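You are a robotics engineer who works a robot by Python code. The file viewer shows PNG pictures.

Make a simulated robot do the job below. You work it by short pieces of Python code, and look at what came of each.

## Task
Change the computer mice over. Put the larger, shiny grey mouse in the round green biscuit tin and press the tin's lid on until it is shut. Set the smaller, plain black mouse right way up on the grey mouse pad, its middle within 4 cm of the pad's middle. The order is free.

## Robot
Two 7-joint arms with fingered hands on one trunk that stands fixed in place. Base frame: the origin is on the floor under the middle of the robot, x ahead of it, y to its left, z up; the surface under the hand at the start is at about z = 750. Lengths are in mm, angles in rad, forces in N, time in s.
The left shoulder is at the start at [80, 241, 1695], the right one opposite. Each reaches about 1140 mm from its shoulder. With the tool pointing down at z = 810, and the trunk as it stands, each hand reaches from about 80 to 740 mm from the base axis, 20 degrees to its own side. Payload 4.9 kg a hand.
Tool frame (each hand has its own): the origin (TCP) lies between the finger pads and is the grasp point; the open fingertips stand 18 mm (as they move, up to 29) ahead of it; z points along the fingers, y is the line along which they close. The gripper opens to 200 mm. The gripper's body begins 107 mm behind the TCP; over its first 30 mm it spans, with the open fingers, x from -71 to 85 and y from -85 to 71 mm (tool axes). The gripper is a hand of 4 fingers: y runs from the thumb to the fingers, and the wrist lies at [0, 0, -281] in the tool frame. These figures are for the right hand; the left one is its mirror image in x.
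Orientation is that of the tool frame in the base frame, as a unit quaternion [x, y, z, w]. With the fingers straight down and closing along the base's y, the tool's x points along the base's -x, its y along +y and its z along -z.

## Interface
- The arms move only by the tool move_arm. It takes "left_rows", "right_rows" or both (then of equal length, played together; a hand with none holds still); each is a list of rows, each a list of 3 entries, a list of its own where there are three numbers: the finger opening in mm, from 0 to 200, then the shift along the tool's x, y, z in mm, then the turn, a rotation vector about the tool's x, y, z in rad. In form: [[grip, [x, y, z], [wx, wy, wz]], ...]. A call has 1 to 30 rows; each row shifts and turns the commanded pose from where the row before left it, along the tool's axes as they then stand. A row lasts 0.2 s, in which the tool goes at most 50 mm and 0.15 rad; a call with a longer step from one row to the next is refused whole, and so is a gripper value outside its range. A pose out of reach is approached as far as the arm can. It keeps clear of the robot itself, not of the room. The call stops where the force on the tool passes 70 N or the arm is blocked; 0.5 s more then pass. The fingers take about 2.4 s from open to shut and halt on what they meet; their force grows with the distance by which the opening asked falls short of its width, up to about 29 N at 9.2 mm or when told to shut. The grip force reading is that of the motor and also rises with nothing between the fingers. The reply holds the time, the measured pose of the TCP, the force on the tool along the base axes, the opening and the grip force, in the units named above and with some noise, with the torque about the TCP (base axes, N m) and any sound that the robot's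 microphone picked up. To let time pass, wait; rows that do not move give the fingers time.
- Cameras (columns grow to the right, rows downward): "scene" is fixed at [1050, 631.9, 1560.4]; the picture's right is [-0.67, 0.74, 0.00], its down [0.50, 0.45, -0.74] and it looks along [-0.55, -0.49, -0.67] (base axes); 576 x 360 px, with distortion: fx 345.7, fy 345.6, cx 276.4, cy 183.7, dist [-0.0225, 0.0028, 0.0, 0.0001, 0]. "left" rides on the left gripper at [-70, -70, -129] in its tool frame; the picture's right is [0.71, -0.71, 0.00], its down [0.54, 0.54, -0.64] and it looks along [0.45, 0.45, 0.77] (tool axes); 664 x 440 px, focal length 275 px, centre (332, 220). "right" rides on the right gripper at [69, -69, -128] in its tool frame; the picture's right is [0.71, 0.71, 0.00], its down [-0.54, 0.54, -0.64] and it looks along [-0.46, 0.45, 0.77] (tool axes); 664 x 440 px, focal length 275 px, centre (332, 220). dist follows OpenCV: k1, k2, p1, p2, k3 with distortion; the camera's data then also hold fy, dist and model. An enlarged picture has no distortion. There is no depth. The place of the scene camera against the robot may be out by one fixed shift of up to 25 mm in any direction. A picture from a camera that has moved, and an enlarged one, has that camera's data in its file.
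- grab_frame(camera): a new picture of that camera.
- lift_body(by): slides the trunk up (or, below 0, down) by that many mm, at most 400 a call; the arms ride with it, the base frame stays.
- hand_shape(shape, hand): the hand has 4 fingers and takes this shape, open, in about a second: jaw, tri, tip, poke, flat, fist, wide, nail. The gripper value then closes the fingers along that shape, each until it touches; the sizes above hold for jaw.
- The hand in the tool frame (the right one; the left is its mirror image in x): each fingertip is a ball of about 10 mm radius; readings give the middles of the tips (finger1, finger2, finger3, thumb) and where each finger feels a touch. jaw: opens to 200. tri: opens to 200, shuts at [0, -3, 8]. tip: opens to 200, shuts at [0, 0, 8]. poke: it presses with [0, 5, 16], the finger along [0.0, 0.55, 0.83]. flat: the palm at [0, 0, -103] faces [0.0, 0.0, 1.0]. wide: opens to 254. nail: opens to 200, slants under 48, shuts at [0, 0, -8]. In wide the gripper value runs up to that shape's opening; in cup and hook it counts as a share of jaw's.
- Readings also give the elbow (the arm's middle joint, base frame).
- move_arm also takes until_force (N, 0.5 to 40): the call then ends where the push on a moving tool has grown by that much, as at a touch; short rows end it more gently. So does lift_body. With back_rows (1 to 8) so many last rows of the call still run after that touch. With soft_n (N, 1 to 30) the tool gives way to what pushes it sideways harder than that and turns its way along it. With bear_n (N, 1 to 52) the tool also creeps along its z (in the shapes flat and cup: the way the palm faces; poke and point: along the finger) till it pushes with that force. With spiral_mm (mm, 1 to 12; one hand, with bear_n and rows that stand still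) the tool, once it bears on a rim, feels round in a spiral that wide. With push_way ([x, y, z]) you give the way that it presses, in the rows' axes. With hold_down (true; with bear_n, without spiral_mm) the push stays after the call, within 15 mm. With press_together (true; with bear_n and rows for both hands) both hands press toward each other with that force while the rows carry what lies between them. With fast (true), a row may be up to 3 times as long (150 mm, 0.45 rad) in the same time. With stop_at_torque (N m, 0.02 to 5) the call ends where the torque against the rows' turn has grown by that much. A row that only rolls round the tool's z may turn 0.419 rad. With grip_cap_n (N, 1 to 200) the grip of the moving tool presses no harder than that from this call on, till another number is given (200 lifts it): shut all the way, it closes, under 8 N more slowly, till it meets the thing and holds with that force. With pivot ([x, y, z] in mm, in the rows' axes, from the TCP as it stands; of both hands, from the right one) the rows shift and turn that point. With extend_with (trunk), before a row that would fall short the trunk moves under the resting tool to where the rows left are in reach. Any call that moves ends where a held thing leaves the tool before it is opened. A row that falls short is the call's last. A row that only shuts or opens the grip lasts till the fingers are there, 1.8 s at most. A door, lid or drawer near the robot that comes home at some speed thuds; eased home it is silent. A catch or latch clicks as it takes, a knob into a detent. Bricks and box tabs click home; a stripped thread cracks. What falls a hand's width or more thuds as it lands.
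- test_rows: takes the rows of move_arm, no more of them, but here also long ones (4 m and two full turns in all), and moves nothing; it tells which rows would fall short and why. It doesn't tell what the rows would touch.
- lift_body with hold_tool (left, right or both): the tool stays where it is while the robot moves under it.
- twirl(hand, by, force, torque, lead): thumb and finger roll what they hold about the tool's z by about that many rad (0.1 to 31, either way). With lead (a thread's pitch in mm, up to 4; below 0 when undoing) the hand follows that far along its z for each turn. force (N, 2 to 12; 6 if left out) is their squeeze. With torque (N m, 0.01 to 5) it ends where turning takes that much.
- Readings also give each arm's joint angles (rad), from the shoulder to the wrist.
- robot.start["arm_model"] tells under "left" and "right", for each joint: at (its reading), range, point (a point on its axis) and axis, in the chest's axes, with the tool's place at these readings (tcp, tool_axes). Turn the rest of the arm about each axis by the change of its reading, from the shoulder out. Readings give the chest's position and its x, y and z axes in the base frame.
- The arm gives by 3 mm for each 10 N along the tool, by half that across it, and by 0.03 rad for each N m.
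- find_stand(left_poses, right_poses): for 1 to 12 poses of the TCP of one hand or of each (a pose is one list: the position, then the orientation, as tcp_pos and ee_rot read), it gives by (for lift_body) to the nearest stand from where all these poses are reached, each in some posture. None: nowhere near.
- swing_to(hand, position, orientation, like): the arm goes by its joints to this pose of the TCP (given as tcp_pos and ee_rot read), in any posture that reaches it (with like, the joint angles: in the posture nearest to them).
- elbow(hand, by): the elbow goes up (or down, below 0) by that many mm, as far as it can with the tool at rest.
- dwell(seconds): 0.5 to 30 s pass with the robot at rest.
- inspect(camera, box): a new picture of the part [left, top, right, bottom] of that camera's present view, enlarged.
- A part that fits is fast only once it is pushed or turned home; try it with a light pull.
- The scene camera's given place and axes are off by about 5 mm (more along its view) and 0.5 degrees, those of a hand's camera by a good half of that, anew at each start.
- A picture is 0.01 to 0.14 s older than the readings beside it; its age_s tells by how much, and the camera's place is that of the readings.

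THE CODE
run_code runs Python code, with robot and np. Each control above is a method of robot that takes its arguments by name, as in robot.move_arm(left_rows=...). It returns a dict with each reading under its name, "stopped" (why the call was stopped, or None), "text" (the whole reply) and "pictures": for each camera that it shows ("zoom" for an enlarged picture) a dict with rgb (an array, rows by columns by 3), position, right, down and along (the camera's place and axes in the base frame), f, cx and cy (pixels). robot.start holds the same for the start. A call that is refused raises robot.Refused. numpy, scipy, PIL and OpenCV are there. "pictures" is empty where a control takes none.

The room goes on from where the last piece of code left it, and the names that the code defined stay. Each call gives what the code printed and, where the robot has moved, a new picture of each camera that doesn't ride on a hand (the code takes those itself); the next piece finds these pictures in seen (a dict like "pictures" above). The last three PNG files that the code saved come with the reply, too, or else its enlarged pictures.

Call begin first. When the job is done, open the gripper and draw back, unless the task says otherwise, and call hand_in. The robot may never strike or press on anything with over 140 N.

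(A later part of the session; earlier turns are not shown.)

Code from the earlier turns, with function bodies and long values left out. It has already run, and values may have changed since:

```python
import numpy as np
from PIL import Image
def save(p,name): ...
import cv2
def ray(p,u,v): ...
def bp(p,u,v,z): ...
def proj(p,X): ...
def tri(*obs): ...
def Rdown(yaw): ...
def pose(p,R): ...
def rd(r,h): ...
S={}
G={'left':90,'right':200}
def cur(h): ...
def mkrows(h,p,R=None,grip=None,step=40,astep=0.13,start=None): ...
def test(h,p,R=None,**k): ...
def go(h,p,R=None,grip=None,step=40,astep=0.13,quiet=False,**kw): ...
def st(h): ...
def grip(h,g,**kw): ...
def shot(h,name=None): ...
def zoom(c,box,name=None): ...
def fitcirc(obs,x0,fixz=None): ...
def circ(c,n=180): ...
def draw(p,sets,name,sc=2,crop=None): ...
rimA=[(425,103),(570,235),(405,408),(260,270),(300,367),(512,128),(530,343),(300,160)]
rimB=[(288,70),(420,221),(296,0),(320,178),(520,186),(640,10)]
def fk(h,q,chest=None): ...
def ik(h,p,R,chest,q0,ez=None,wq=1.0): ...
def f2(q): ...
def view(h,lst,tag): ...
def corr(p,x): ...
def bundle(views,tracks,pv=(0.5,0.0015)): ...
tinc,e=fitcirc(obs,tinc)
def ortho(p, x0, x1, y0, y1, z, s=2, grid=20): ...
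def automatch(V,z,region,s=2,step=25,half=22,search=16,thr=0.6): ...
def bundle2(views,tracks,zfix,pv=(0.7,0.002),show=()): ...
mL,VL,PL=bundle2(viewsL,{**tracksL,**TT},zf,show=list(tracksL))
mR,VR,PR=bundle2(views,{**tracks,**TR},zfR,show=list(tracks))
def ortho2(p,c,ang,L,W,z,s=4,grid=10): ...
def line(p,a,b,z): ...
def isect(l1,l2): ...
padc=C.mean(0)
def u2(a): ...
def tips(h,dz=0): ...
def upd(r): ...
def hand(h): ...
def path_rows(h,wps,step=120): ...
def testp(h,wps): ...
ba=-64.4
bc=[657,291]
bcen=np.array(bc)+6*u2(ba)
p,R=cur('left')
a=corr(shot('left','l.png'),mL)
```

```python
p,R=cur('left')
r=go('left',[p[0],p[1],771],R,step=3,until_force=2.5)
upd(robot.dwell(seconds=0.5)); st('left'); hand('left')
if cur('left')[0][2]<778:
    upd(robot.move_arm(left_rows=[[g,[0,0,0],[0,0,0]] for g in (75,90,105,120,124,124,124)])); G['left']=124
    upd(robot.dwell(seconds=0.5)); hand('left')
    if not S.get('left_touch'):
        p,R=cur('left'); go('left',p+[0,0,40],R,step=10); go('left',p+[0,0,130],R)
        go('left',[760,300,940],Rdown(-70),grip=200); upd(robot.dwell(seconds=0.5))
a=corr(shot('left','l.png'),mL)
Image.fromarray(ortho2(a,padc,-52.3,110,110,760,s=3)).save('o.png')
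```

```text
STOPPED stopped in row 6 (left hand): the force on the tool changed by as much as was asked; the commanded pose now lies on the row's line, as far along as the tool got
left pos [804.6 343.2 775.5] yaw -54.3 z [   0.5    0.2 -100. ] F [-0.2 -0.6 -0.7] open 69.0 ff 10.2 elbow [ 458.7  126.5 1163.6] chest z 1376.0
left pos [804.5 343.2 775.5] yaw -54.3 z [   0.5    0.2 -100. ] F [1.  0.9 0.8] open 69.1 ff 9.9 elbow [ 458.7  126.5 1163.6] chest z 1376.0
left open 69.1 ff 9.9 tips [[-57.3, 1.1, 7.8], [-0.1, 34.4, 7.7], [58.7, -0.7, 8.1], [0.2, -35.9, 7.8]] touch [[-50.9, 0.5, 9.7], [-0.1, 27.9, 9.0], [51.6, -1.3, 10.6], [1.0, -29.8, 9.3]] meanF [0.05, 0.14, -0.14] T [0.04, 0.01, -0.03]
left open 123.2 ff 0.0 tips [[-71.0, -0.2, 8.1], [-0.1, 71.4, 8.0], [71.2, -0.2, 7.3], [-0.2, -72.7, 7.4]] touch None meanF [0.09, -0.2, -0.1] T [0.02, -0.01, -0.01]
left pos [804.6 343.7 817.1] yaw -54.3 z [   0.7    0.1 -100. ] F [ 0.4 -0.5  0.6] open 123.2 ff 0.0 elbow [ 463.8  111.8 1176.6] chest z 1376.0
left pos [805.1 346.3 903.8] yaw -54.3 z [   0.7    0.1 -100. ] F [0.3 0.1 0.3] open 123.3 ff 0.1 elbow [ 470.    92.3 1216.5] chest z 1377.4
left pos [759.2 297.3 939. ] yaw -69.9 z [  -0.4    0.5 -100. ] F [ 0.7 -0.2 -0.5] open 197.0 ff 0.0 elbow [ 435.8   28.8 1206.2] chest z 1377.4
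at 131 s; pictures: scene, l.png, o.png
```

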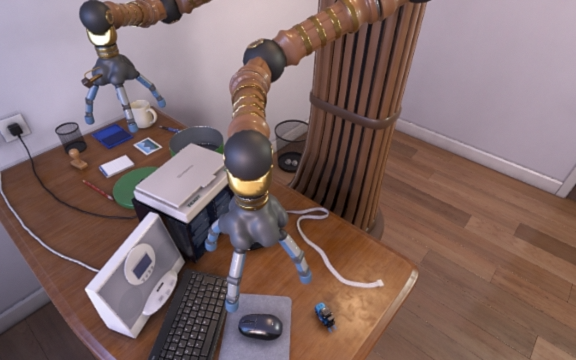

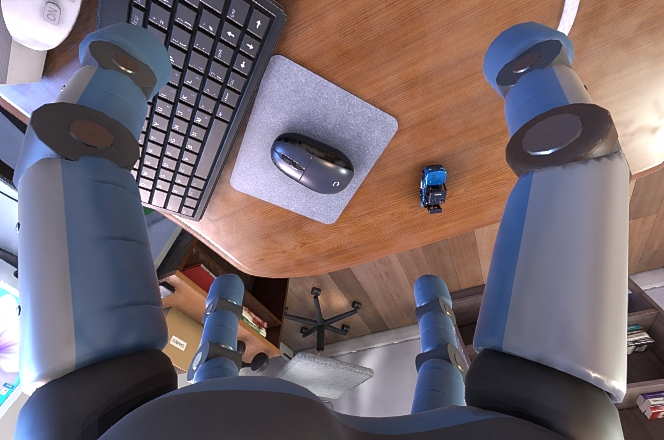

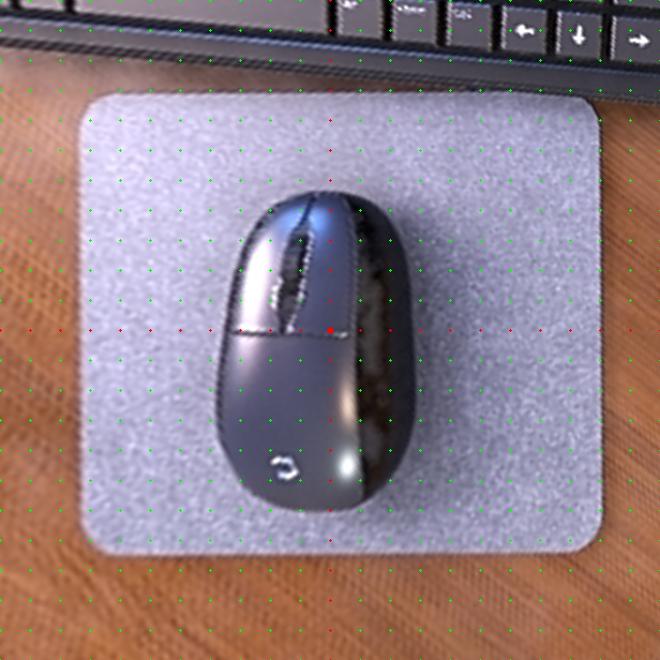

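```python
wps=[([720,400,1000],Rdown(-60)),([520,700,1010],Rdown(-20))]
print(testp('left',wps))
for p,R in wps: go('left',p,R)
print(f2(S['left_joint angles']))
obs=[(VR['t1z'],rimA),(VR['z2'],rimB),(VR['r0'],[(367,240),(500,374),(600,348),(400,333),(450,76),(560,23)]),(VR['r1'],[(225,303),(386,110),(100,267),(330,260)]),(VR['r2'],[(180,301),(65,395),(300,350)]),(VR['r3'],[(270,310),(145,415),(380,358)]),(VR['r4'],[(375,341),(270,385),(460,367)])]
tinc,e=fitcirc(obs,tinc); print(tinc,e)
from scipy.ndimage import map_coordinates
def ridge(p,c,w=4,n=90,sign=1,minc=15):
    g=p['rgb'].astype('f4').mean(2); P=circ(c,n); out=[]
    for X in P:
        uv=proj(p,X); Xo=X+(X-np.array([c[0],c[1],c[2]]))*0.01; t=np.cross([0,0,1],X-np.array(c[:3])); tv=proj(p,X+t*0.01)-uv; nv=np.array([tv[1],-tv[0]]); nv/=np.linalg.norm(nv); tv/=np.linalg.norm(tv)
        if not(45<uv[0]<g.shape[1]-50 and 8<uv[1]<g.shape[0]-8): continue
        s=np.arange(-w-2,w+2.01,0.25)
        pr=np.mean([map_coordinates(g,[uv[1]+s*nv[1]+k*tv[1],uv[0]+s*nv[0]+k*tv[0]],order=1) for k in range(-3,4)],0)
        rr=pr[8:-8]-np.maximum(pr[:-16],pr[16:]); i=rr.argmax()
        if rr[i]>minc: out.append(tuple(uv+s[8+i]*nv))
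    return out
obs2=[(VR[k],ridge(VR[k],tinc)) for k in VR if k!='z2']; print([len(o[1]) for o in obs2])
tinc,e=fitcirc(obs2,tinc); print(tinc,e.std())
# lid far-edge points (top edge)
lidobs=[(VR['z2'],[(174,362),(57,244),(291,244),(100,335),(250,332)]),(VR['r2'],[(430,310),(350,282),(540,262)]),(VR['r3'],[(290,217),(180,168),(400,168)]),(VR['r4'],[(195,308),(100,277),(280,270)]),(VR['r1'],[(315,340),(562,320),(340,405),(530,392)])]
lidc,e=fitcirc(lidobs,[715,-302,765,98]); print(lidc,e)
```

```text
every row is in reach
left fingertips at the last pose, as now bent (base frame): [[621.0, 664.0, 1001.0], [556.0, 805.0, 999.0], [415.0, 739.0, 1000.0], [481.0, 598.0, 1001.0]]
left pos [ 718.   400.9 1000.4] yaw -60.0 z [   0.2   -0.8 -100. ] F [-0.3  0.7  0.1] open 199.8 ff 0.1 elbow [ 469.2   71.3 1233.8] chest z 1376.9
left pos [ 519.2  701.1 1008.6] yaw -19.8 z [  -0.4    0.3 -100. ] F [ 0.7 -0.6  0.1] open 199.8 ff 0.0 elbow [ 507.   289.9 1241.7] chest z 1375.1
[0.02 1.25 1.44 1.67 -1.26 -1.72 -0.42]
[ 484.1 -290.3  835.6   96.6] [-0.4  1.  -0.3 -0.9 -0.8  0.5 -1.6  0.2 -0.4 -0.1  0.1  1.1  0.5  0.6
 -0.  -0.8 -0.5  0.6 -0.9 -0.7 -0.8  0.6  3.4  0.   0.8 -0.6  1.   0.6
 -0.  -0.8  0.1 -0.2 -1.3]
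[81, 58, 47, 29, 44, 39]
[ 484.1 -289.7  833.9   96.5] 0.28835248487490883
[ 713.9 -302.4  762.9   98.6] [ 1.  -0.3  0.8  1.8 -3.   1.3 -0.5  0.7  0.6  0.7  0.2  0.6 -0.3 -0.6
 -0.2  0.8 -2.2 -1.3]
at 134 s; pictures: scene
```

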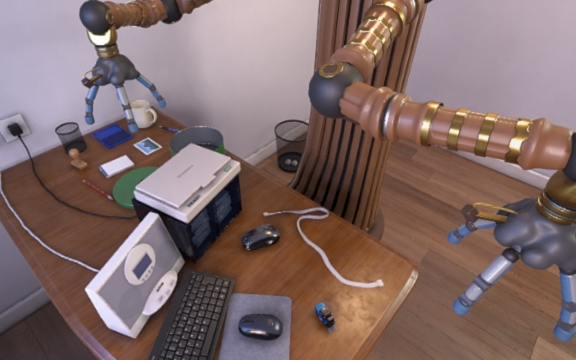

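```python
upd(robot.hand_shape(shape='tip',hand='left')); grip('left',58); upd(robot.dwell(seconds=0.5)); hand('left')
ft=corr(shot('left','ft.png'),mL); ftp=cur('left'); fts=zoom('scene',[400,170,576,360],'fts.png')
upd(robot.hand_shape(shape='jaw',hand='left')); grip('left',84); upd(robot.dwell(seconds=0.5)); hand('left')
fj=corr(shot('left','fj.png'),mL); fjp=cur('left')
```

```text
left open 58.6 ff 0.0 tips [[-145.8, -0.4, -13.2], [0.4, 38.5, 8.0], [141.9, 0.3, -10.2], [-0.5, -39.7, 7.8]] touch None meanF [-0.55, 0.16, 0.02] T [0.0, -0.02, -0.03]
left open 83.1 ff 0.2 tips [[-51.0, 0.5, 7.9], [0.4, 50.9, 8.1], [50.4, 0.3, 8.4], [0.0, -51.5, 8.3]] touch None meanF [-0.06, -0.05, 0.02] T [-0.02, 0.0, -0.03]
at 143 s; pictures: scene, ft.png, fts.png, fj.png
```

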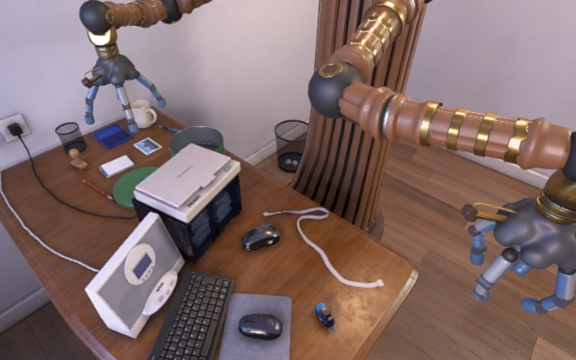

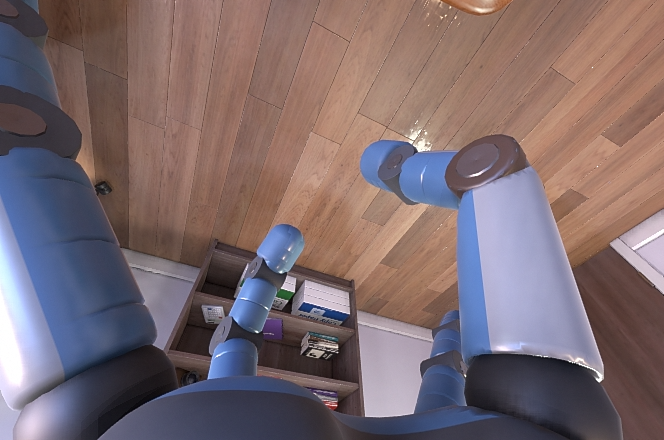

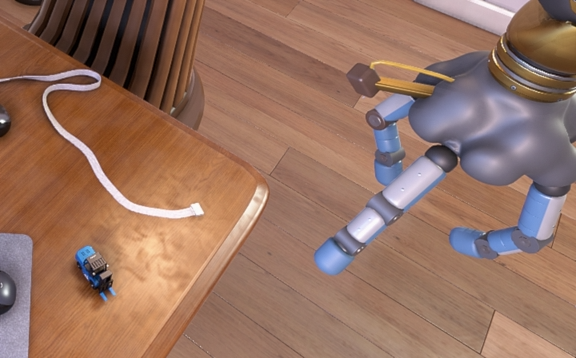

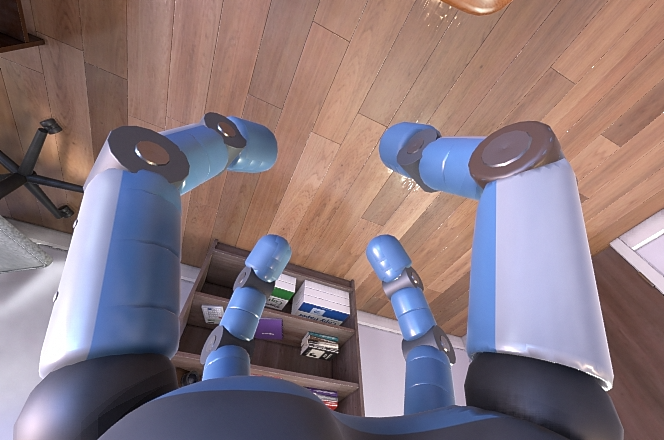

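```python
def toolbp(p,pp,uv,axis,val):
    o,d=ray(p,*uv); o=pp[1].inv().apply(o-pp[0]); d=pp[1].inv().apply(d); return o+d*(val-o[axis])/d[axis]
for w in (9,11,13):
    print('w',w)
    print(' tip thumb knuckle',toolbp(ft,ftp,(479,159),0,-w),'distal',toolbp(ft,ftp,(396,160),0,-w),'side knuckle',toolbp(ft,ftp,(15,120),1,-w))
    print(' jaw thumb knuckle',toolbp(fj,fjp,(506,148),0,-w),'distal',toolbp(fj,fjp,(415,143),0,-w),'f1 knuckle',toolbp(fj,fjp,(153,153),1,-w),'f1 distal',toolbp(fj,fjp,(225,128),1,-w),'disc rim',toolbp(fj,fjp,(109,140),1,-w),toolbp(fj,fjp,(189,165),1,-w), 'far',toolbp(fj,fjp,(442,342),1,-w))
# width from far fingers symmetrical view
for w in (9,11,13): print(w,toolbp(fj,fjp,(216,337),0,-w),toolbp(fj,fjp,(442,342),1,-w))
```

```text
w 9
 tip thumb knuckle [ -9.  -76.3 -47. ] distal [ -9.  -50.9 -13.3] side knuckle [-105.3   -9.   -68. ]
 jaw thumb knuckle [ -9.  -83.6 -50. ] distal [ -9.  -61.6 -11.9] f1 knuckle [-83.4  -9.  -52.3] f1 distal [-72.4  -9.  -13.4] disc rim [-92.4  -9.  -57.6] [-74.1  -9.  -47.6] far [ 78.   -9.  -53.6]
w 11
 tip thumb knuckle [-11.  -76.2 -49.5] distal [-11.  -51.6 -16.9] side knuckle [-104.2  -11.   -69.8]
 jaw thumb knuckle [-11.  -83.2 -52.4] distal [-11.  -62.  -15.5] f1 knuckle [-83.1 -11.  -54.7] f1 distal [-72.4 -11.  -17. ] disc rim [-91.8 -11.  -59.8] [-74.1 -11.  -50.1] far [ 73.2 -11.  -55.9]
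w 13
 tip thumb knuckle [-13.  -76.1 -52.1] distal [-13.  -52.3 -20.5] side knuckle [-103.2  -13.   -71.7]
 jaw thumb knuckle [-13.  -82.9 -54.9] distal [-13.  -62.3 -19.2] f1 knuckle [-82.7 -13.  -57.1] f1 distal [-72.4 -13.  -20.6] disc rim [-91.1 -13.  -62. ] [-74.  -13.  -52.7] far [ 68.5 -13.  -58.3]
9 [ -9.   88.7 -46.3] [ 78.   -9.  -53.6]
11 [-11.   83.6 -48.9] [ 73.2 -11.  -55.9]
13 [-13.   78.5 -51.5] [ 68.5 -13.  -58.3]
at 143 s; pictures: none, as the robot has not moved
```

```python
grip('left',60)
wps=[([580,-200,1030],Rdown(-120)),([570,0,1030],Rdown(-60)),([570,130,1020],Rdown(-25))]
t=testp('right',wps); print(t)
if 'every row' in t:
    for p,R in wps: go('right',p,R)
    print(f2(S['right_joint angles']))
    upd(robot.dwell(seconds=0.5)); g1=corr(zoom('right',[167,0,497,220],'g1.png'),mR)
    Image.fromarray(ortho(g1,480,780,0,300,760,3,20)).save('o.png')
```

```text
every row is in reach
right fingertips at the last pose, as now bent (base frame): [[470.0, 176.0, 1012.0], [615.0, 229.0, 1013.0], [668.0, 84.0, 1013.0], [523.0, 30.0, 1012.0]]
right pos [ 579.9 -201.1 1029.8] yaw -119.7 z [   0.4   -0.2 -100. ] F [ 0.1 -0.1  0. ] open 200.1 ff 0.1 elbow [ 373.1 -556.6 1256. ] chest z 1376.1
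right pos [ 568.9    0.8 1031.7] yaw -60.3 z [   0.1    0.2 -100. ] F [ 0.5 -0.4 -0.2] open 200.1 ff 0.0 elbow [ 488.3 -408.3 1284.5] chest z 1378.6
right pos [ 572.2  129.6 1020.6] yaw -25.0 z [   0.     0.2 -100. ] F [ 0.1  0.  -0.4] open 200.1 ff 0.0 elbow [ 520.6 -285.1 1298.3] chest z 1375.6
[0.19 1.39 -1.57 1.76 1.39 -1.61 0.42]
at 152 s; pictures: scene, g1.png, o.png
```

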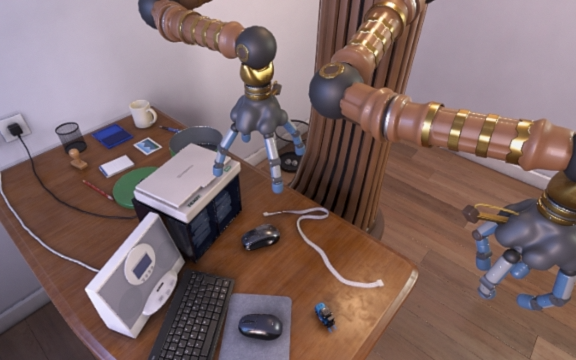

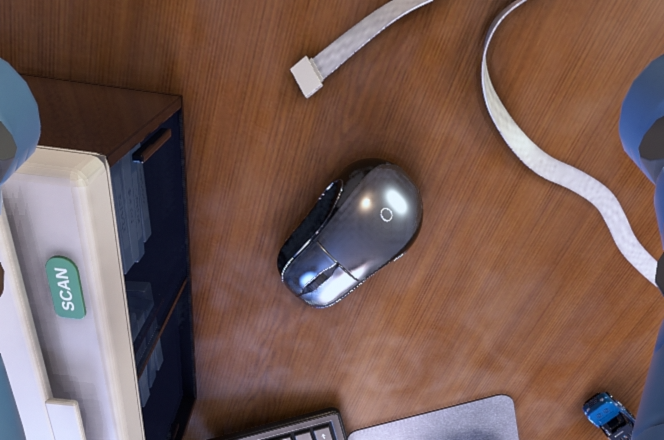

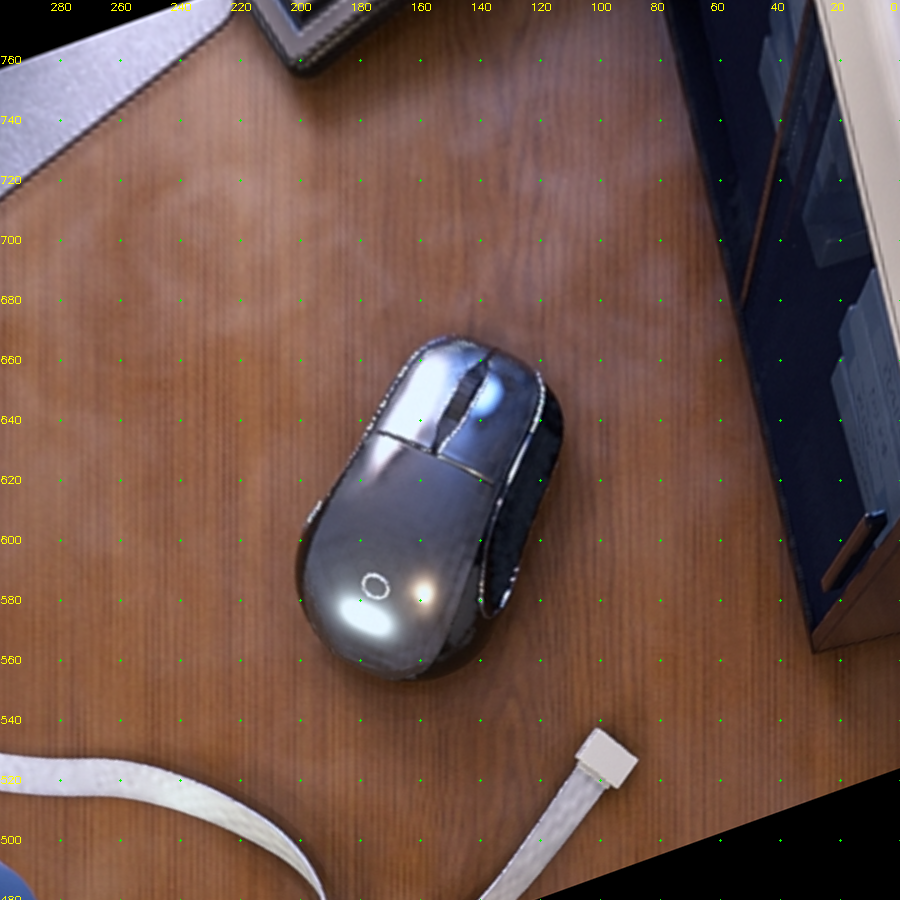

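```python
L=bp(g1,387,214,786.5); Tj=bp(g1,338,264,789.6); print(L,Tj,np.linalg.norm(L-Tj))
ga2=np.degrees(np.arctan2(Tj[1]-L[1],Tj[0]-L[0])); gcen2=L[:2]+35.1*u2(ga2); print(ga2,gcen2)
go('right',[570,185,1010],Rdown(ga2))
upd(robot.hand_shape(shape='tip',hand='right')); grip('right',100)
wps=[([570,185,880],Rdown(ga2))]
print(testp('right',wps+[([*gcen2,773],Rdown(ga2))]))
go('right',[570,185,880],Rdown(ga2),step=30)
upd(robot.dwell(seconds=0.5)); g2=corr(shot('right','g2.png'),mR)
sz=zoom('scene',[150,130,350,300],'s.png')
```

```text
[577.2 170.2 786.5] [618.1 151.5 789.6] 45.09083332622057
-24.621152266748727 [609.1 155.6]
right pos [ 570.2  184.7 1008.1] yaw -24.5 z [  -0.    -0.2 -100. ] F [-0.2 -0.3 -1.1] open 200.1 ff 0.2 elbow [ 520.  -228.3 1289.1] chest z 1376.9
every row is in reach
right fingertips at the last pose, as now bent (base frame): [[476.0, 217.0, 787.0], [634.0, 211.0, 766.0], [741.0, 95.0, 788.0], [584.0, 102.0, 766.0]]
right pos [568.6 184.8 880. ] yaw -24.6 z [  -0.1   -0.4 -100. ] F [-0.4  0.1 -0.1] open 99.7 ff 0.1 elbow [ 501.3 -223.5 1229.4] chest z 1376.0
at 159 s; pictures: scene, g2.png, s.png
```

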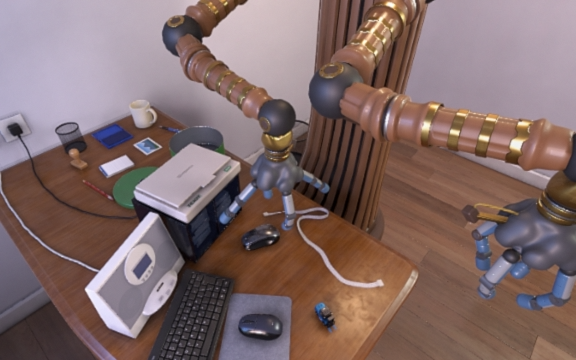

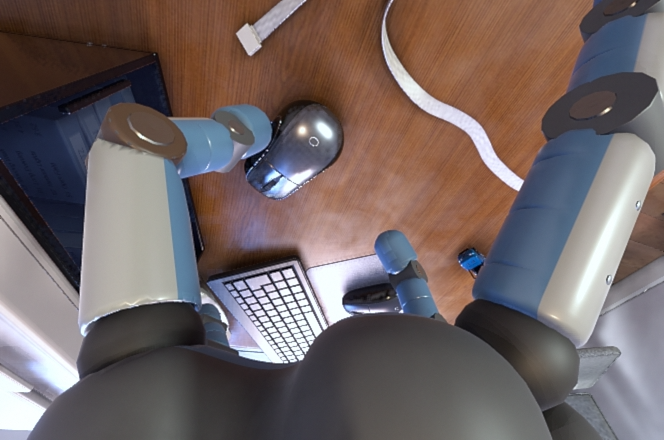

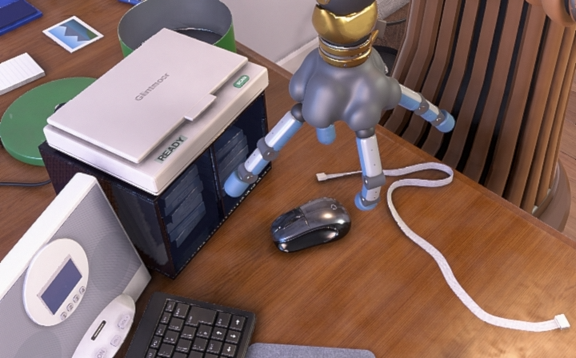

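```python
L=bp(g2,314,142,786.5); print(L)
gp=gcen2-4*u2(ga2)
go('right',[575,175,830],Rdown(ga2),step=20,until_force=5)
go('right',[*gp,822],Rdown(ga2),step=10,until_force=4)
go('right',[*gp,774],Rdown(ga2),step=6,until_force=4)
upd(robot.dwell(seconds=0.5)); st('right'); hand('right')
g3=corr(shot('right','g3.png'),mR)
if not S.get('right_touch'):
    r=grip('right',0,grip_cap_n=12); print(r['stopped']); hand('right')
    upd(robot.dwell(seconds=0.8)); st('right'); hand('right')
g4=corr(shot('right','g4.png'),mR); sz=zoom('scene',[180,160,340,280],'s.png')
```

```text
[575.8 170.  786.5]
right pos [575.2 174.4 831.3] yaw -24.5 z [   0.2   -0.  -100. ] F [-1.4  0.5  0.2] open 99.7 ff 0.1 elbow [ 493.6 -226.4 1208.8] chest z 1377.9
right pos [605.1 159.5 820.9] yaw -25.0 z [  -0.5    0.3 -100. ] F [-0.8 -0.1 -0.2] open 99.7 ff 0.1 elbow [ 496.3 -232.6 1201.1] chest z 1377.9
right pos [606.1 154.9 775. ] yaw -24.5 z [   0.8    0.  -100. ] F [-0.5 -0.1  0.7] open 99.7 ff 0.2 elbow [ 484.2 -226.9 1182.3] chest z 1376.5
right pos [606. 155. 775.] yaw -24.5 z [   0.8    0.  -100. ] F [ 0.1  0.1 -0.3] open 99.7 ff 0.1 elbow [ 484.2 -226.9 1182.3] chest z 1376.4
right open 99.7 ff 0.1 tips [[145.5, -0.1, -12.2], [0.3, 60.0, 8.1], [-146.0, 0.1, -13.8], [0.4, -60.2, 7.0]] touch None meanF [-0.04, -0.4, 0.39] T [0.02, -0.04, 0.01]
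None
right open 58.1 ff 5.4 tips [[136.0, -0.7, -5.7], [0.1, 38.2, 7.8], [-136.0, -0.5, -5.9], [1.3, -37.5, 8.0]] touch [None, [0.9, 33.4, 12.7], None, [0.8, -31.7, 13.3]] meanF [0.08, -0.06, 0.34] T [0.02, -0.06, -0.01]
right pos [605.9 156.  775.6] yaw -24.5 z [   0.8    0.  -100. ] F [0.4 0.6 2.4] open 58.1 ff 5.1 elbow [ 485.  -225.6 1180.7] chest z 1376.5
right open 58.1 ff 5.1 tips [[134.2, -0.1, -4.0], [0.1, 38.2, 7.8], [-134.0, 0.2, -4.4], [1.3, -37.5, 8.0]] touch [None, [1.2, 32.8, 12.6], None, [1.0, -31.9, 12.8]] meanF [0.36, -0.04, 2.03] T [0.03, -0.02, 0.01]
at 170 s; pictures: scene, g3.png, g4.png, s.png
```

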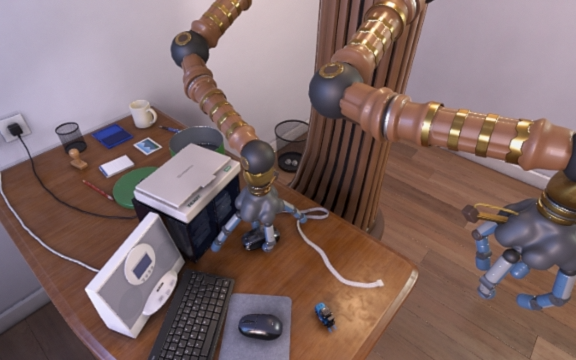

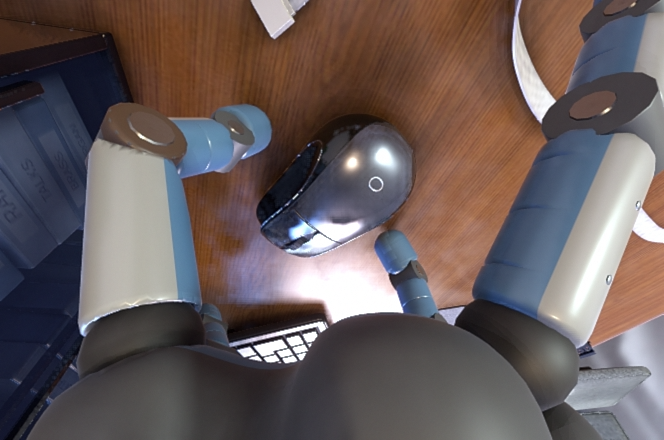

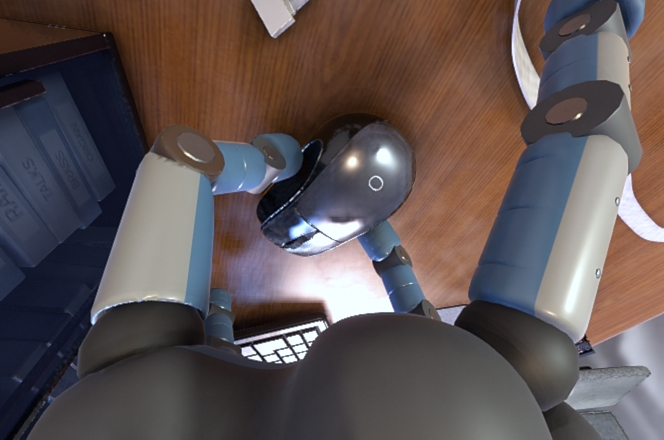

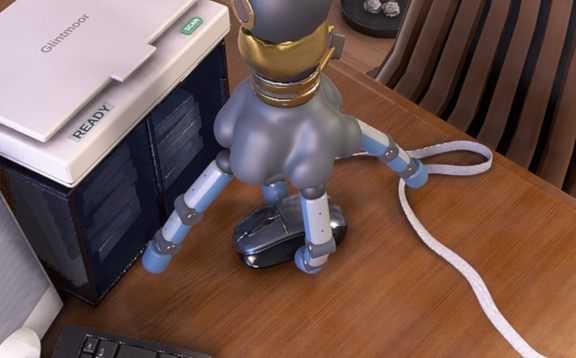

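```python
upd(robot.move_arm(right_rows=[[g,[0,0,0],[0,0,0]] for g in (62,70,80,84,84)])); G['right']=84
upd(robot.dwell(seconds=1.0)); hand('right')
upd(robot.hand_shape(shape='tip',hand='left'))
for g in (80,60,50,40,20,0):
    grip('left',g,grip_cap_n=200); upd(robot.dwell(seconds=1.0)); print(g,S['left_opening'],S['left_fingertips'])
upd(robot.hand_shape(shape='nail',hand='left'))
for g in (80,55,30):
    grip('left',g); upd(robot.dwell(seconds=1.0)); print('nail',g,S['left_opening'],S['left_fingertips'])
upd(robot.hand_shape(shape='jaw',hand='left')); grip('left',100)
```

```text
right open 84.1 ff 0.0 tips [[145.6, -0.2, -12.2], [0.3, 51.9, 8.2], [-145.3, 0.3, -11.9], [0.1, -51.9, 8.1]] touch None meanF [0.06, 0.1, -0.12] T [0.02, -0.01, -0.01]
80 79.3 [[-146.9, 0.0, -12.6], [-0.3, 48.9, 7.7], [144.9, 0.0, -11.1], [-0.7, -51.0, 8.2]]
60 59.3 [[-146.1, -0.8, -13.2], [0.1, 38.8, 7.9], [142.6, -0.1, -9.9], [0.6, -39.7, 8.0]]
50 49.4 [[-145.4, 0.2, -13.8], [0.2, 33.8, 7.8], [145.1, 0.8, -13.3], [0.4, -35.0, 8.3]]
40 39.8 [[-144.5, 0.1, -10.7], [-0.8, 29.9, 8.3], [146.1, 0.0, -14.1], [0.1, -29.1, 7.6]]
20 19.8 [[-146.0, 0.1, -12.2], [0.2, 18.4, 8.3], [146.0, -0.4, -13.7], [-0.5, -20.3, 8.2]]
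0 0.1 [[-117.1, 0.2, 6.0], [0.9, 6.9, 8.6], [117.9, 0.3, 5.6], [0.3, -5.4, 6.6]]
nail 80 80.5 [[-146.3, 0.4, -13.3], [-0.4, 48.0, 8.4], [145.8, 0.1, -12.5], [0.5, -49.1, 8.6]]
nail 55 54.7 [[-140.0, 0.9, -7.1], [0.1, 36.9, -2.9], [144.4, -0.4, -12.0], [0.1, -36.9, -3.0]]
nail 30 29.4 [[-140.2, 0.1, -7.4], [0.3, 24.1, -7.6], [146.3, 0.8, -12.2], [0.0, -25.6, -8.4]]
at 202 s; pictures: scene
```

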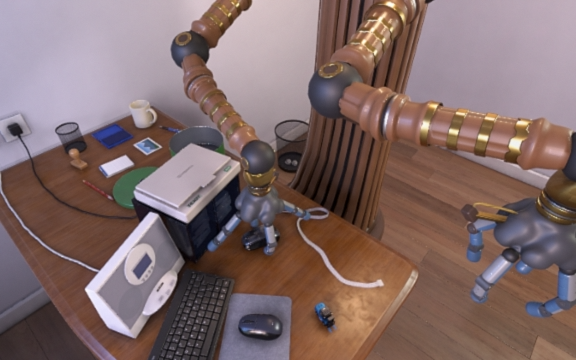

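```python
gp=gcen2-7*u2(ga2)
go('right',[*gp,772],Rdown(ga2),step=3,until_force=3)
upd(robot.dwell(seconds=0.5)); p,R=cur('right'); print(p)
upd(robot.move_arm(right_rows=[[84,[0,0,float(p[2]-769.8)],[0,0,0]]]+[[84,[0,0,0],[0,0,0]]]*3)); st('right'); hand('right')
upd(robot.move_arm(right_rows=[[g,[0,0,0],[0,0,0]] for g in (76,70,66,62,58,58,58)],grip_cap_n=12)); G['right']=58
upd(robot.dwell(seconds=0.8)); st('right'); hand('right')
```

```text
right pos [603.  159.9 771.3] yaw -24.8 z [  -0.4   -0.1 -100. ] F [0.1 0.  0.2] open 84.1 ff 0.1 elbow [ 485.1 -222.4 1177.1] chest z 1376.5
[603.1 159.7 771.4]
right pos [603.7 158.2 770.7] yaw -24.8 z [  -0.4    0.1 -100. ] F [-0.3 -0.1  0.2] open 84.1 ff 0.0 elbow [ 482.5 -224.8 1180.6] chest z 1376.5
right open 84.1 ff 0.0 tips [[145.6, -0.2, -12.2], [0.3, 51.9, 8.2], [-145.3, 0.3, -11.9], [0.1, -51.9, 8.1]] touch None meanF [-0.17, 0.09, 0.2] T [-0.01, 0.01, -0.02]
right pos [603.7 158.1 770.9] yaw -24.8 z [  -0.4    0.1 -100. ] F [ 0.1 -0.5  1.1] open 65.7 ff 12.2 elbow [ 482.5 -224.8 1180.6] chest z 1376.5
right open 65.7 ff 12.2 tips [[116.1, 0.5, 6.1], [-0.4, 39.6, 6.7], [-115.9, 0.0, 5.9], [-0.8, -40.6, 7.3]] touch [None, [0.8, 33.1, 9.1], None, [1.0, -34.1, 8.6]] meanF [0.01, -0.19, 0.58] T [-0.01, 0.05, 0.0]
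at 208 s; pictures: scene
```

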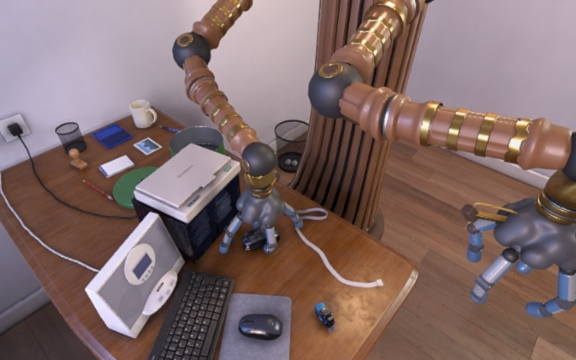

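```python
p,R=cur('right'); graspR=(p.copy(),R)
h0=corr(shot('right'),mR)
go('right',p+[0,0,10],R,step=4); upd(robot.dwell(seconds=0.8)); hand('right')
h1=corr(shot('right'),mR)
upd(robot.move_arm(right_rows=[[58,[0,0,0],[0,0,0]]]*5,grip_cap_n=3.5)); upd(robot.dwell(seconds=2.0)); hand('right')
h2=corr(shot('right'),mR)
Image.fromarray(np.hstack([cv2.resize(h['rgb'][80:300,220:450],None,fx=2,fy=2,interpolation=cv2.INTER_CUBIC) for h in (h0,h1,h2)])).save('o.png')
sz=zoom('scene',[210,190,310,270],'s.png')
```

```text
right pos [603.7 158.5 779.7] yaw -24.8 z [  -0.4    0.1 -100. ] F [ 0.1  0.5 -1.3] open 65.7 ff 11.6 elbow [ 482.7 -224.8 1187.3] chest z 1377.6
right open 65.7 ff 12.4 tips [[116.1, 0.5, 6.1], [-0.4, 39.6, 6.7], [-115.9, 0.0, 5.9], [-0.8, -40.6, 7.3]] touch [None, [1.7, 33.5, 9.7], None, [1.6, -33.1, 8.9]] meanF [0.07, -0.08, -1.16] T [-0.02, -0.02, -0.02]
right open 62.0 ff 3.8 tips [[129.6, 0.3, 0.5], [0.0, 36.1, 6.9], [-128.5, 0.5, 0.0], [-0.2, -39.0, 6.8]] touch [None, [4.4, 33.7, 18.6], None, None] meanF [0.28, 0.59, 0.79] T [0.03, 0.01, 0.02]
at 214 s; pictures: scene, o.png, s.png
```

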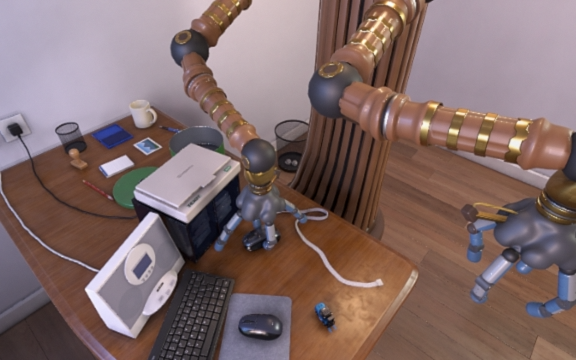

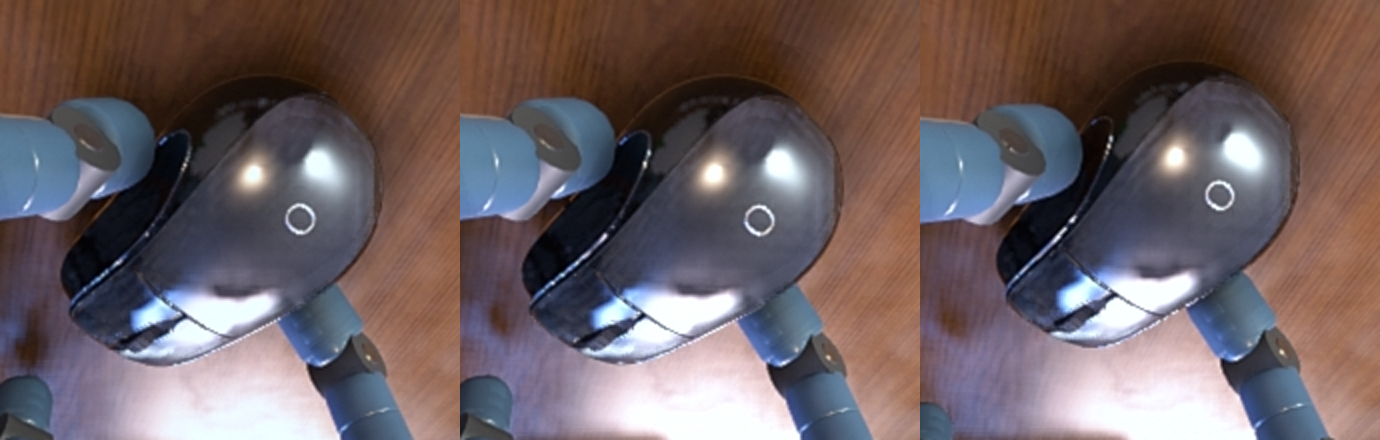

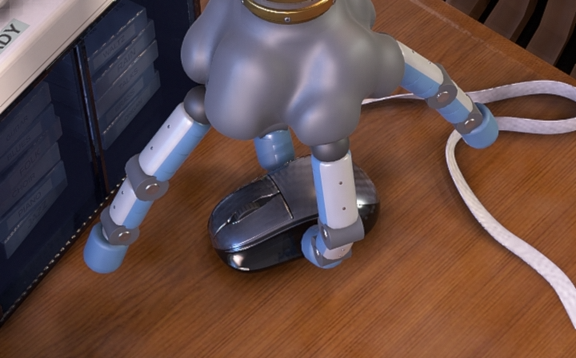

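```python
upd(robot.move_arm(right_rows=[[g,[0,0,0],[0,0,0]] for g in (68,78,90,90)],grip_cap_n=10)); G['right']=90
p,R=cur('right'); go('right',p+[0,0,50],R,step=12)
go('right',[565,205,880],R,step=25)
upd(robot.hand_shape(shape='jaw',hand='right')); grip('right',116)
go('right',[590,175,870],Rdown(-70)); upd(robot.dwell(seconds=0.5))
g5=corr(zoom('right',[200,40,440,200],'g5.png'),mR)
Image.fromarray(ortho2(g5,gcen2,ga2,70,50,760,s=5)).save('o.png')
```

```text
right pos [603.6 159.7 829.8] yaw -24.8 z [  -0.4    0.1 -100. ] F [-0.4  0.6 -1.2] open 90.4 ff 0.0 elbow [ 494.  -234.3 1208.5] chest z 1378.1
right pos [564.3 204.3 879.5] yaw -24.8 z [  -0.2   -0.2 -100. ] F [-0.2  0.1  0.5] open 90.5 ff 0.1 elbow [ 501.  -201.1 1230.1] chest z 1377.2
right pos [591.5 174.2 871.1] yaw -70.0 z [   0.    0. -100.] F [ 0.3 -0.5  0.6] open 115.5 ff 0.0 elbow [ 494.5 -230.5 1204.9] chest z 1377.8
at 224 s; pictures: scene, g5.png, o.png
```

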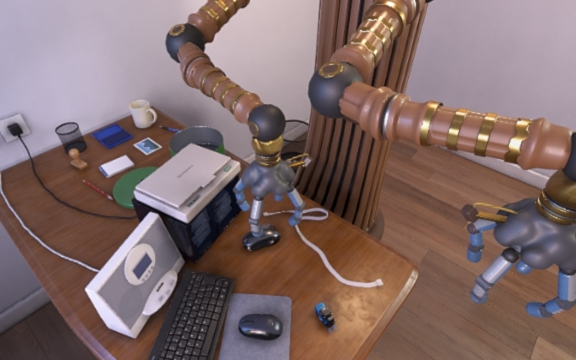

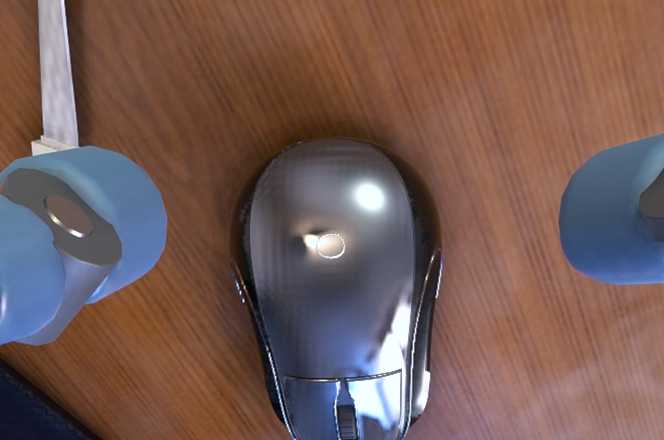

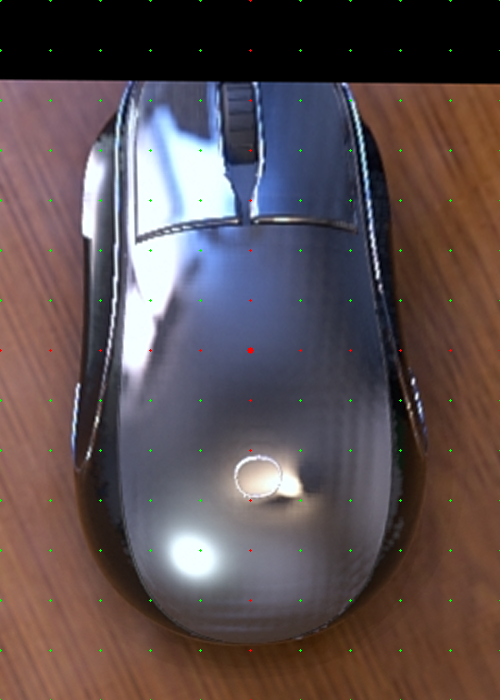

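```python
L=bp(g5,330,246,786.5); Tj=bp(g5,344,378,789.6); print(L,Tj,np.linalg.norm(L-Tj))
ga3=np.degrees(np.arctan2(Tj[1]-L[1],Tj[0]-L[0])); gcen3=L[:2]+35.1*u2(ga3); print(ga3,gcen3)
gp=gcen3-4*u2(ga3); Rg=Rdown(ga3-45)
go('right',[*gp,815],Rg,step=15)
go('right',[*gp,778],Rg,step=6,until_force=4)
upd(robot.dwell(seconds=0.4))
r=go('right',[*gp,765],Rg,step=2,until_force=2.5)
upd(robot.dwell(seconds=0.5)); st('right'); hand('right')
g6=corr(shot('right','g6.png'),mR)
```

```text
[576.3 170.3 786.5] [616.9 155.1 789.6] 43.42540073674066
-20.577024587605234 [609.2 158. ]
right pos [604.7 159.2 816.4] yaw -65.7 z [  -0.4   -0.7 -100. ] F [0.7 0.4 0.3] open 115.6 ff 0.0 elbow [ 481.7 -231.4 1184.1] chest z 1377.6
right pos [605.  161.  776.7] yaw -65.8 z [   0.2   -0.1 -100. ] F [-0.1 -0.6 -0.2] open 115.6 ff 0.0 elbow [ 478.3 -226.  1165.6] chest z 1375.5
Traceback (most recent call last):
  File "code47", line 7, in <module>
    upd(robot.dwell(seconds=0.4))
        ~~~~~~~~~~~^^^^^^^^^^^^^
Refused: 0.4 is not a number from 0.5 to 30
at 227 s; pictures: scene
```

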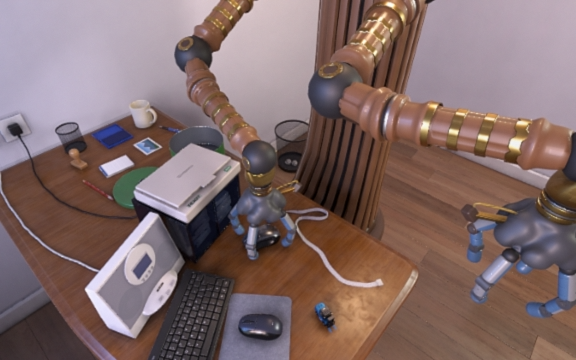

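```python
upd(robot.dwell(seconds=0.5))
r=go('right',[*gp,765],Rg,step=2,until_force=2.5)
upd(robot.dwell(seconds=0.5)); st('right'); hand('right')
upd(robot.move_arm(right_rows=[[116,[0,0,-1.0],[0,0,0]]]+[[116,[0,0,0],[0,0,0]]]*2)); st('right'); hand('right')
g6=corr(shot('right','g6.png'),mR)
r=grip('right',0,grip_cap_n=10); print(r['stopped']); hand('right')
upd(robot.dwell(seconds=0.8)); st('right'); hand('right')
g7=corr(shot('right','g7.png'),mR)
```

```text
STOPPED stopped in row 6 (right hand): the force on the tool changed by as much as was asked; the commanded pose now lies on the row's line, as far along as the tool got
right pos [604.8 160.4 769.3] yaw -65.6 z [   0.    0. -100.] F [ 0.3  0.2 -0.3] open 115.6 ff 0.0 elbow [ 475.  -222.3 1165.4] chest z 1375.5
right pos [604.3 160.  769.3] yaw -65.6 z [   0.    0. -100.] F [ 0.1 -0.3 -0.7] open 115.6 ff 0.0 elbow [ 475.  -222.3 1165.4] chest z 1375.5
right open 115.6 ff 0.0 tips [[68.0, -0.1, 7.5], [-0.6, 67.2, 8.1], [-66.3, 0.2, 8.4], [0.5, -67.4, 8.2]] touch None meanF [-0.18, 0.14, 0.04] T [-0.03, 0.03, -0.02]
right pos [605.8 159.7 770.7] yaw -65.6 z [   0.    0. -100.] F [ 0.1 -0.2  0.4] open 115.6 ff 0.1 elbow [ 475.  -222.3 1165.4] chest z 1375.5
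right open 115.6 ff 0.1 tips [[68.0, -0.1, 7.5], [-0.6, 67.2, 8.1], [-66.3, 0.2, 8.4], [0.5, -67.4, 8.2]] touch None meanF [0.09, 0.28, 0.31] T [0.0, 0.01, 0.02]
None
right open 88.5 ff 10.2 tips [[55.4, 0.8, 7.5], [0.3, 53.2, 8.2], [-54.3, -1.1, 7.8], [0.3, -53.4, 7.7]] touch [[47.7, -3.0, 9.8], [-4.0, 47.1, 10.6], [-47.9, 4.0, 10.6], [3.3, -45.9, 9.3]] meanF [-0.27, -0.39, 0.15] T [-0.01, -0.09, -0.02]
right pos [604.9 159.7 772.7] yaw -65.5 z [   0.7    0.  -100. ] F [-0.4  0.8  3. ] open 86.0 ff 9.9 elbow [ 474.2 -226.7 1162.9] chest z 1375.5
right open 86.0 ff 9.9 tips [[54.0, 1.9, 8.1], [1.2, 50.8, 7.6], [-51.1, -2.5, 6.9], [0.1, -52.5, 7.5]] touch [[48.4, -2.7, 9.3], [-3.2, 46.5, 10.5], [-45.7, 2.0, 11.1], [2.3, -46.0, 9.2]] meanF [-0.68, 0.39, 2.5] T [-0.07, -0.12, -0.04]
at 233 s; pictures: scene, g6.png, g7.png
```

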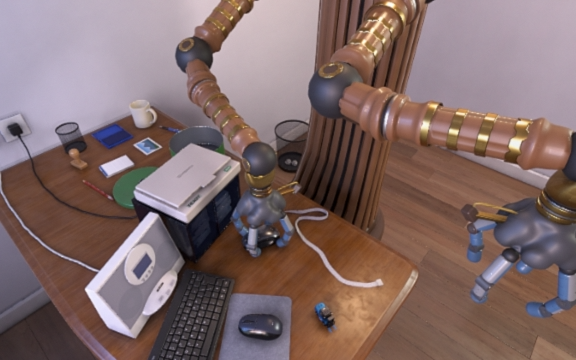

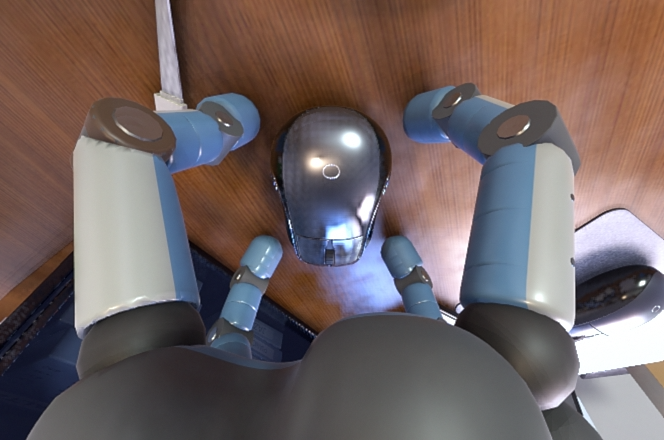

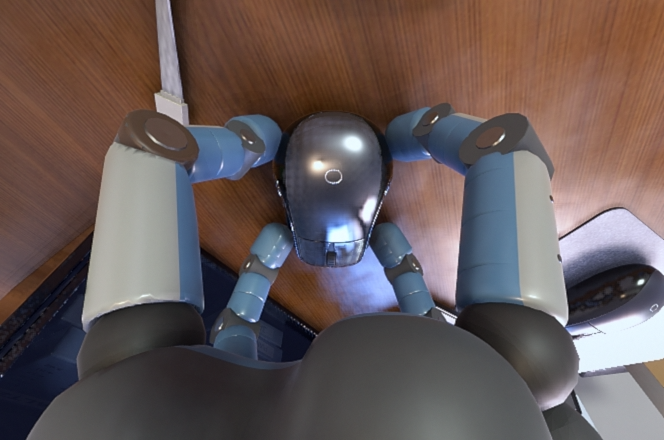

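```python
p,R=cur('right'); graspR=(p.copy(),R)
go('right',p+[0,0,16],R,step=4); upd(robot.dwell(seconds=0.6)); hand('right')
h1=corr(shot('right'),mR)
upd(robot.dwell(seconds=4)); st('right'); hand('right')
h2=corr(shot('right'),mR)
Image.fromarray(np.hstack([cv2.resize(h['rgb'][80:300,220:450],None,fx=2,fy=2,interpolation=cv2.INTER_CUBIC) for h in (g7,h1,h2)])).save('o.png')
sz=zoom('scene',[210,190,310,270],'s.png')
print(testp('right',[([560,165,815],R),([440,110,815],R),([430,0,815],R),([430,-100,830],R),([440,-140,875],R),([484,-290,875],R),([484,-290,773],R)]))
```

```text
right pos [605.8 158.7 787.7] yaw -65.5 z [   0.2   -0.1 -100. ] F [-0.6 -0.2 -1.1] open 85.4 ff 10.1 elbow [ 477.2 -227.7 1166.7] chest z 1375.5
right open 85.4 ff 9.9 tips [[54.1, 1.6, 8.1], [0.4, 49.6, 6.5], [-49.1, 0.0, 6.6], [0.1, -52.5, 7.5]] touch [[47.6, -2.9, 9.5], [-3.8, 45.1, 14.8], [-45.9, 3.3, 14.6], [2.0, -45.1, 8.8]] meanF [-0.04, 0.46, -1.51] T [0.02, -0.01, -0.02]
right pos [605.5 159.  787.4] yaw -65.5 z [   0.2   -0.1 -100. ] F [ 0.4  0.5 -1.9] open 85.7 ff 9.9 elbow [ 479.7 -224.2 1165.9] chest z 1375.5
right open 85.7 ff 9.9 tips [[53.0, 0.5, 8.5], [0.1, 49.0, 6.9], [-50.3, -0.5, 6.6], [0.1, -52.5, 7.5]] touch [[46.9, -1.6, 7.1], [-3.3, 45.9, 13.8], [-46.6, 2.9, 14.4], [2.1, -44.9, 7.8]] meanF [-0.16, -0.1, -1.0] T [0.03, -0.03, -0.01]
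every row is in reach
right fingertips at the last pose, as now bent (base frame): [[464.0, -241.0, 762.0], [530.0, -269.0, 763.0], [505.0, -336.0, 762.0], [438.0, -311.0, 761.0]]
at 239 s; pictures: scene, o.png, s.png
```

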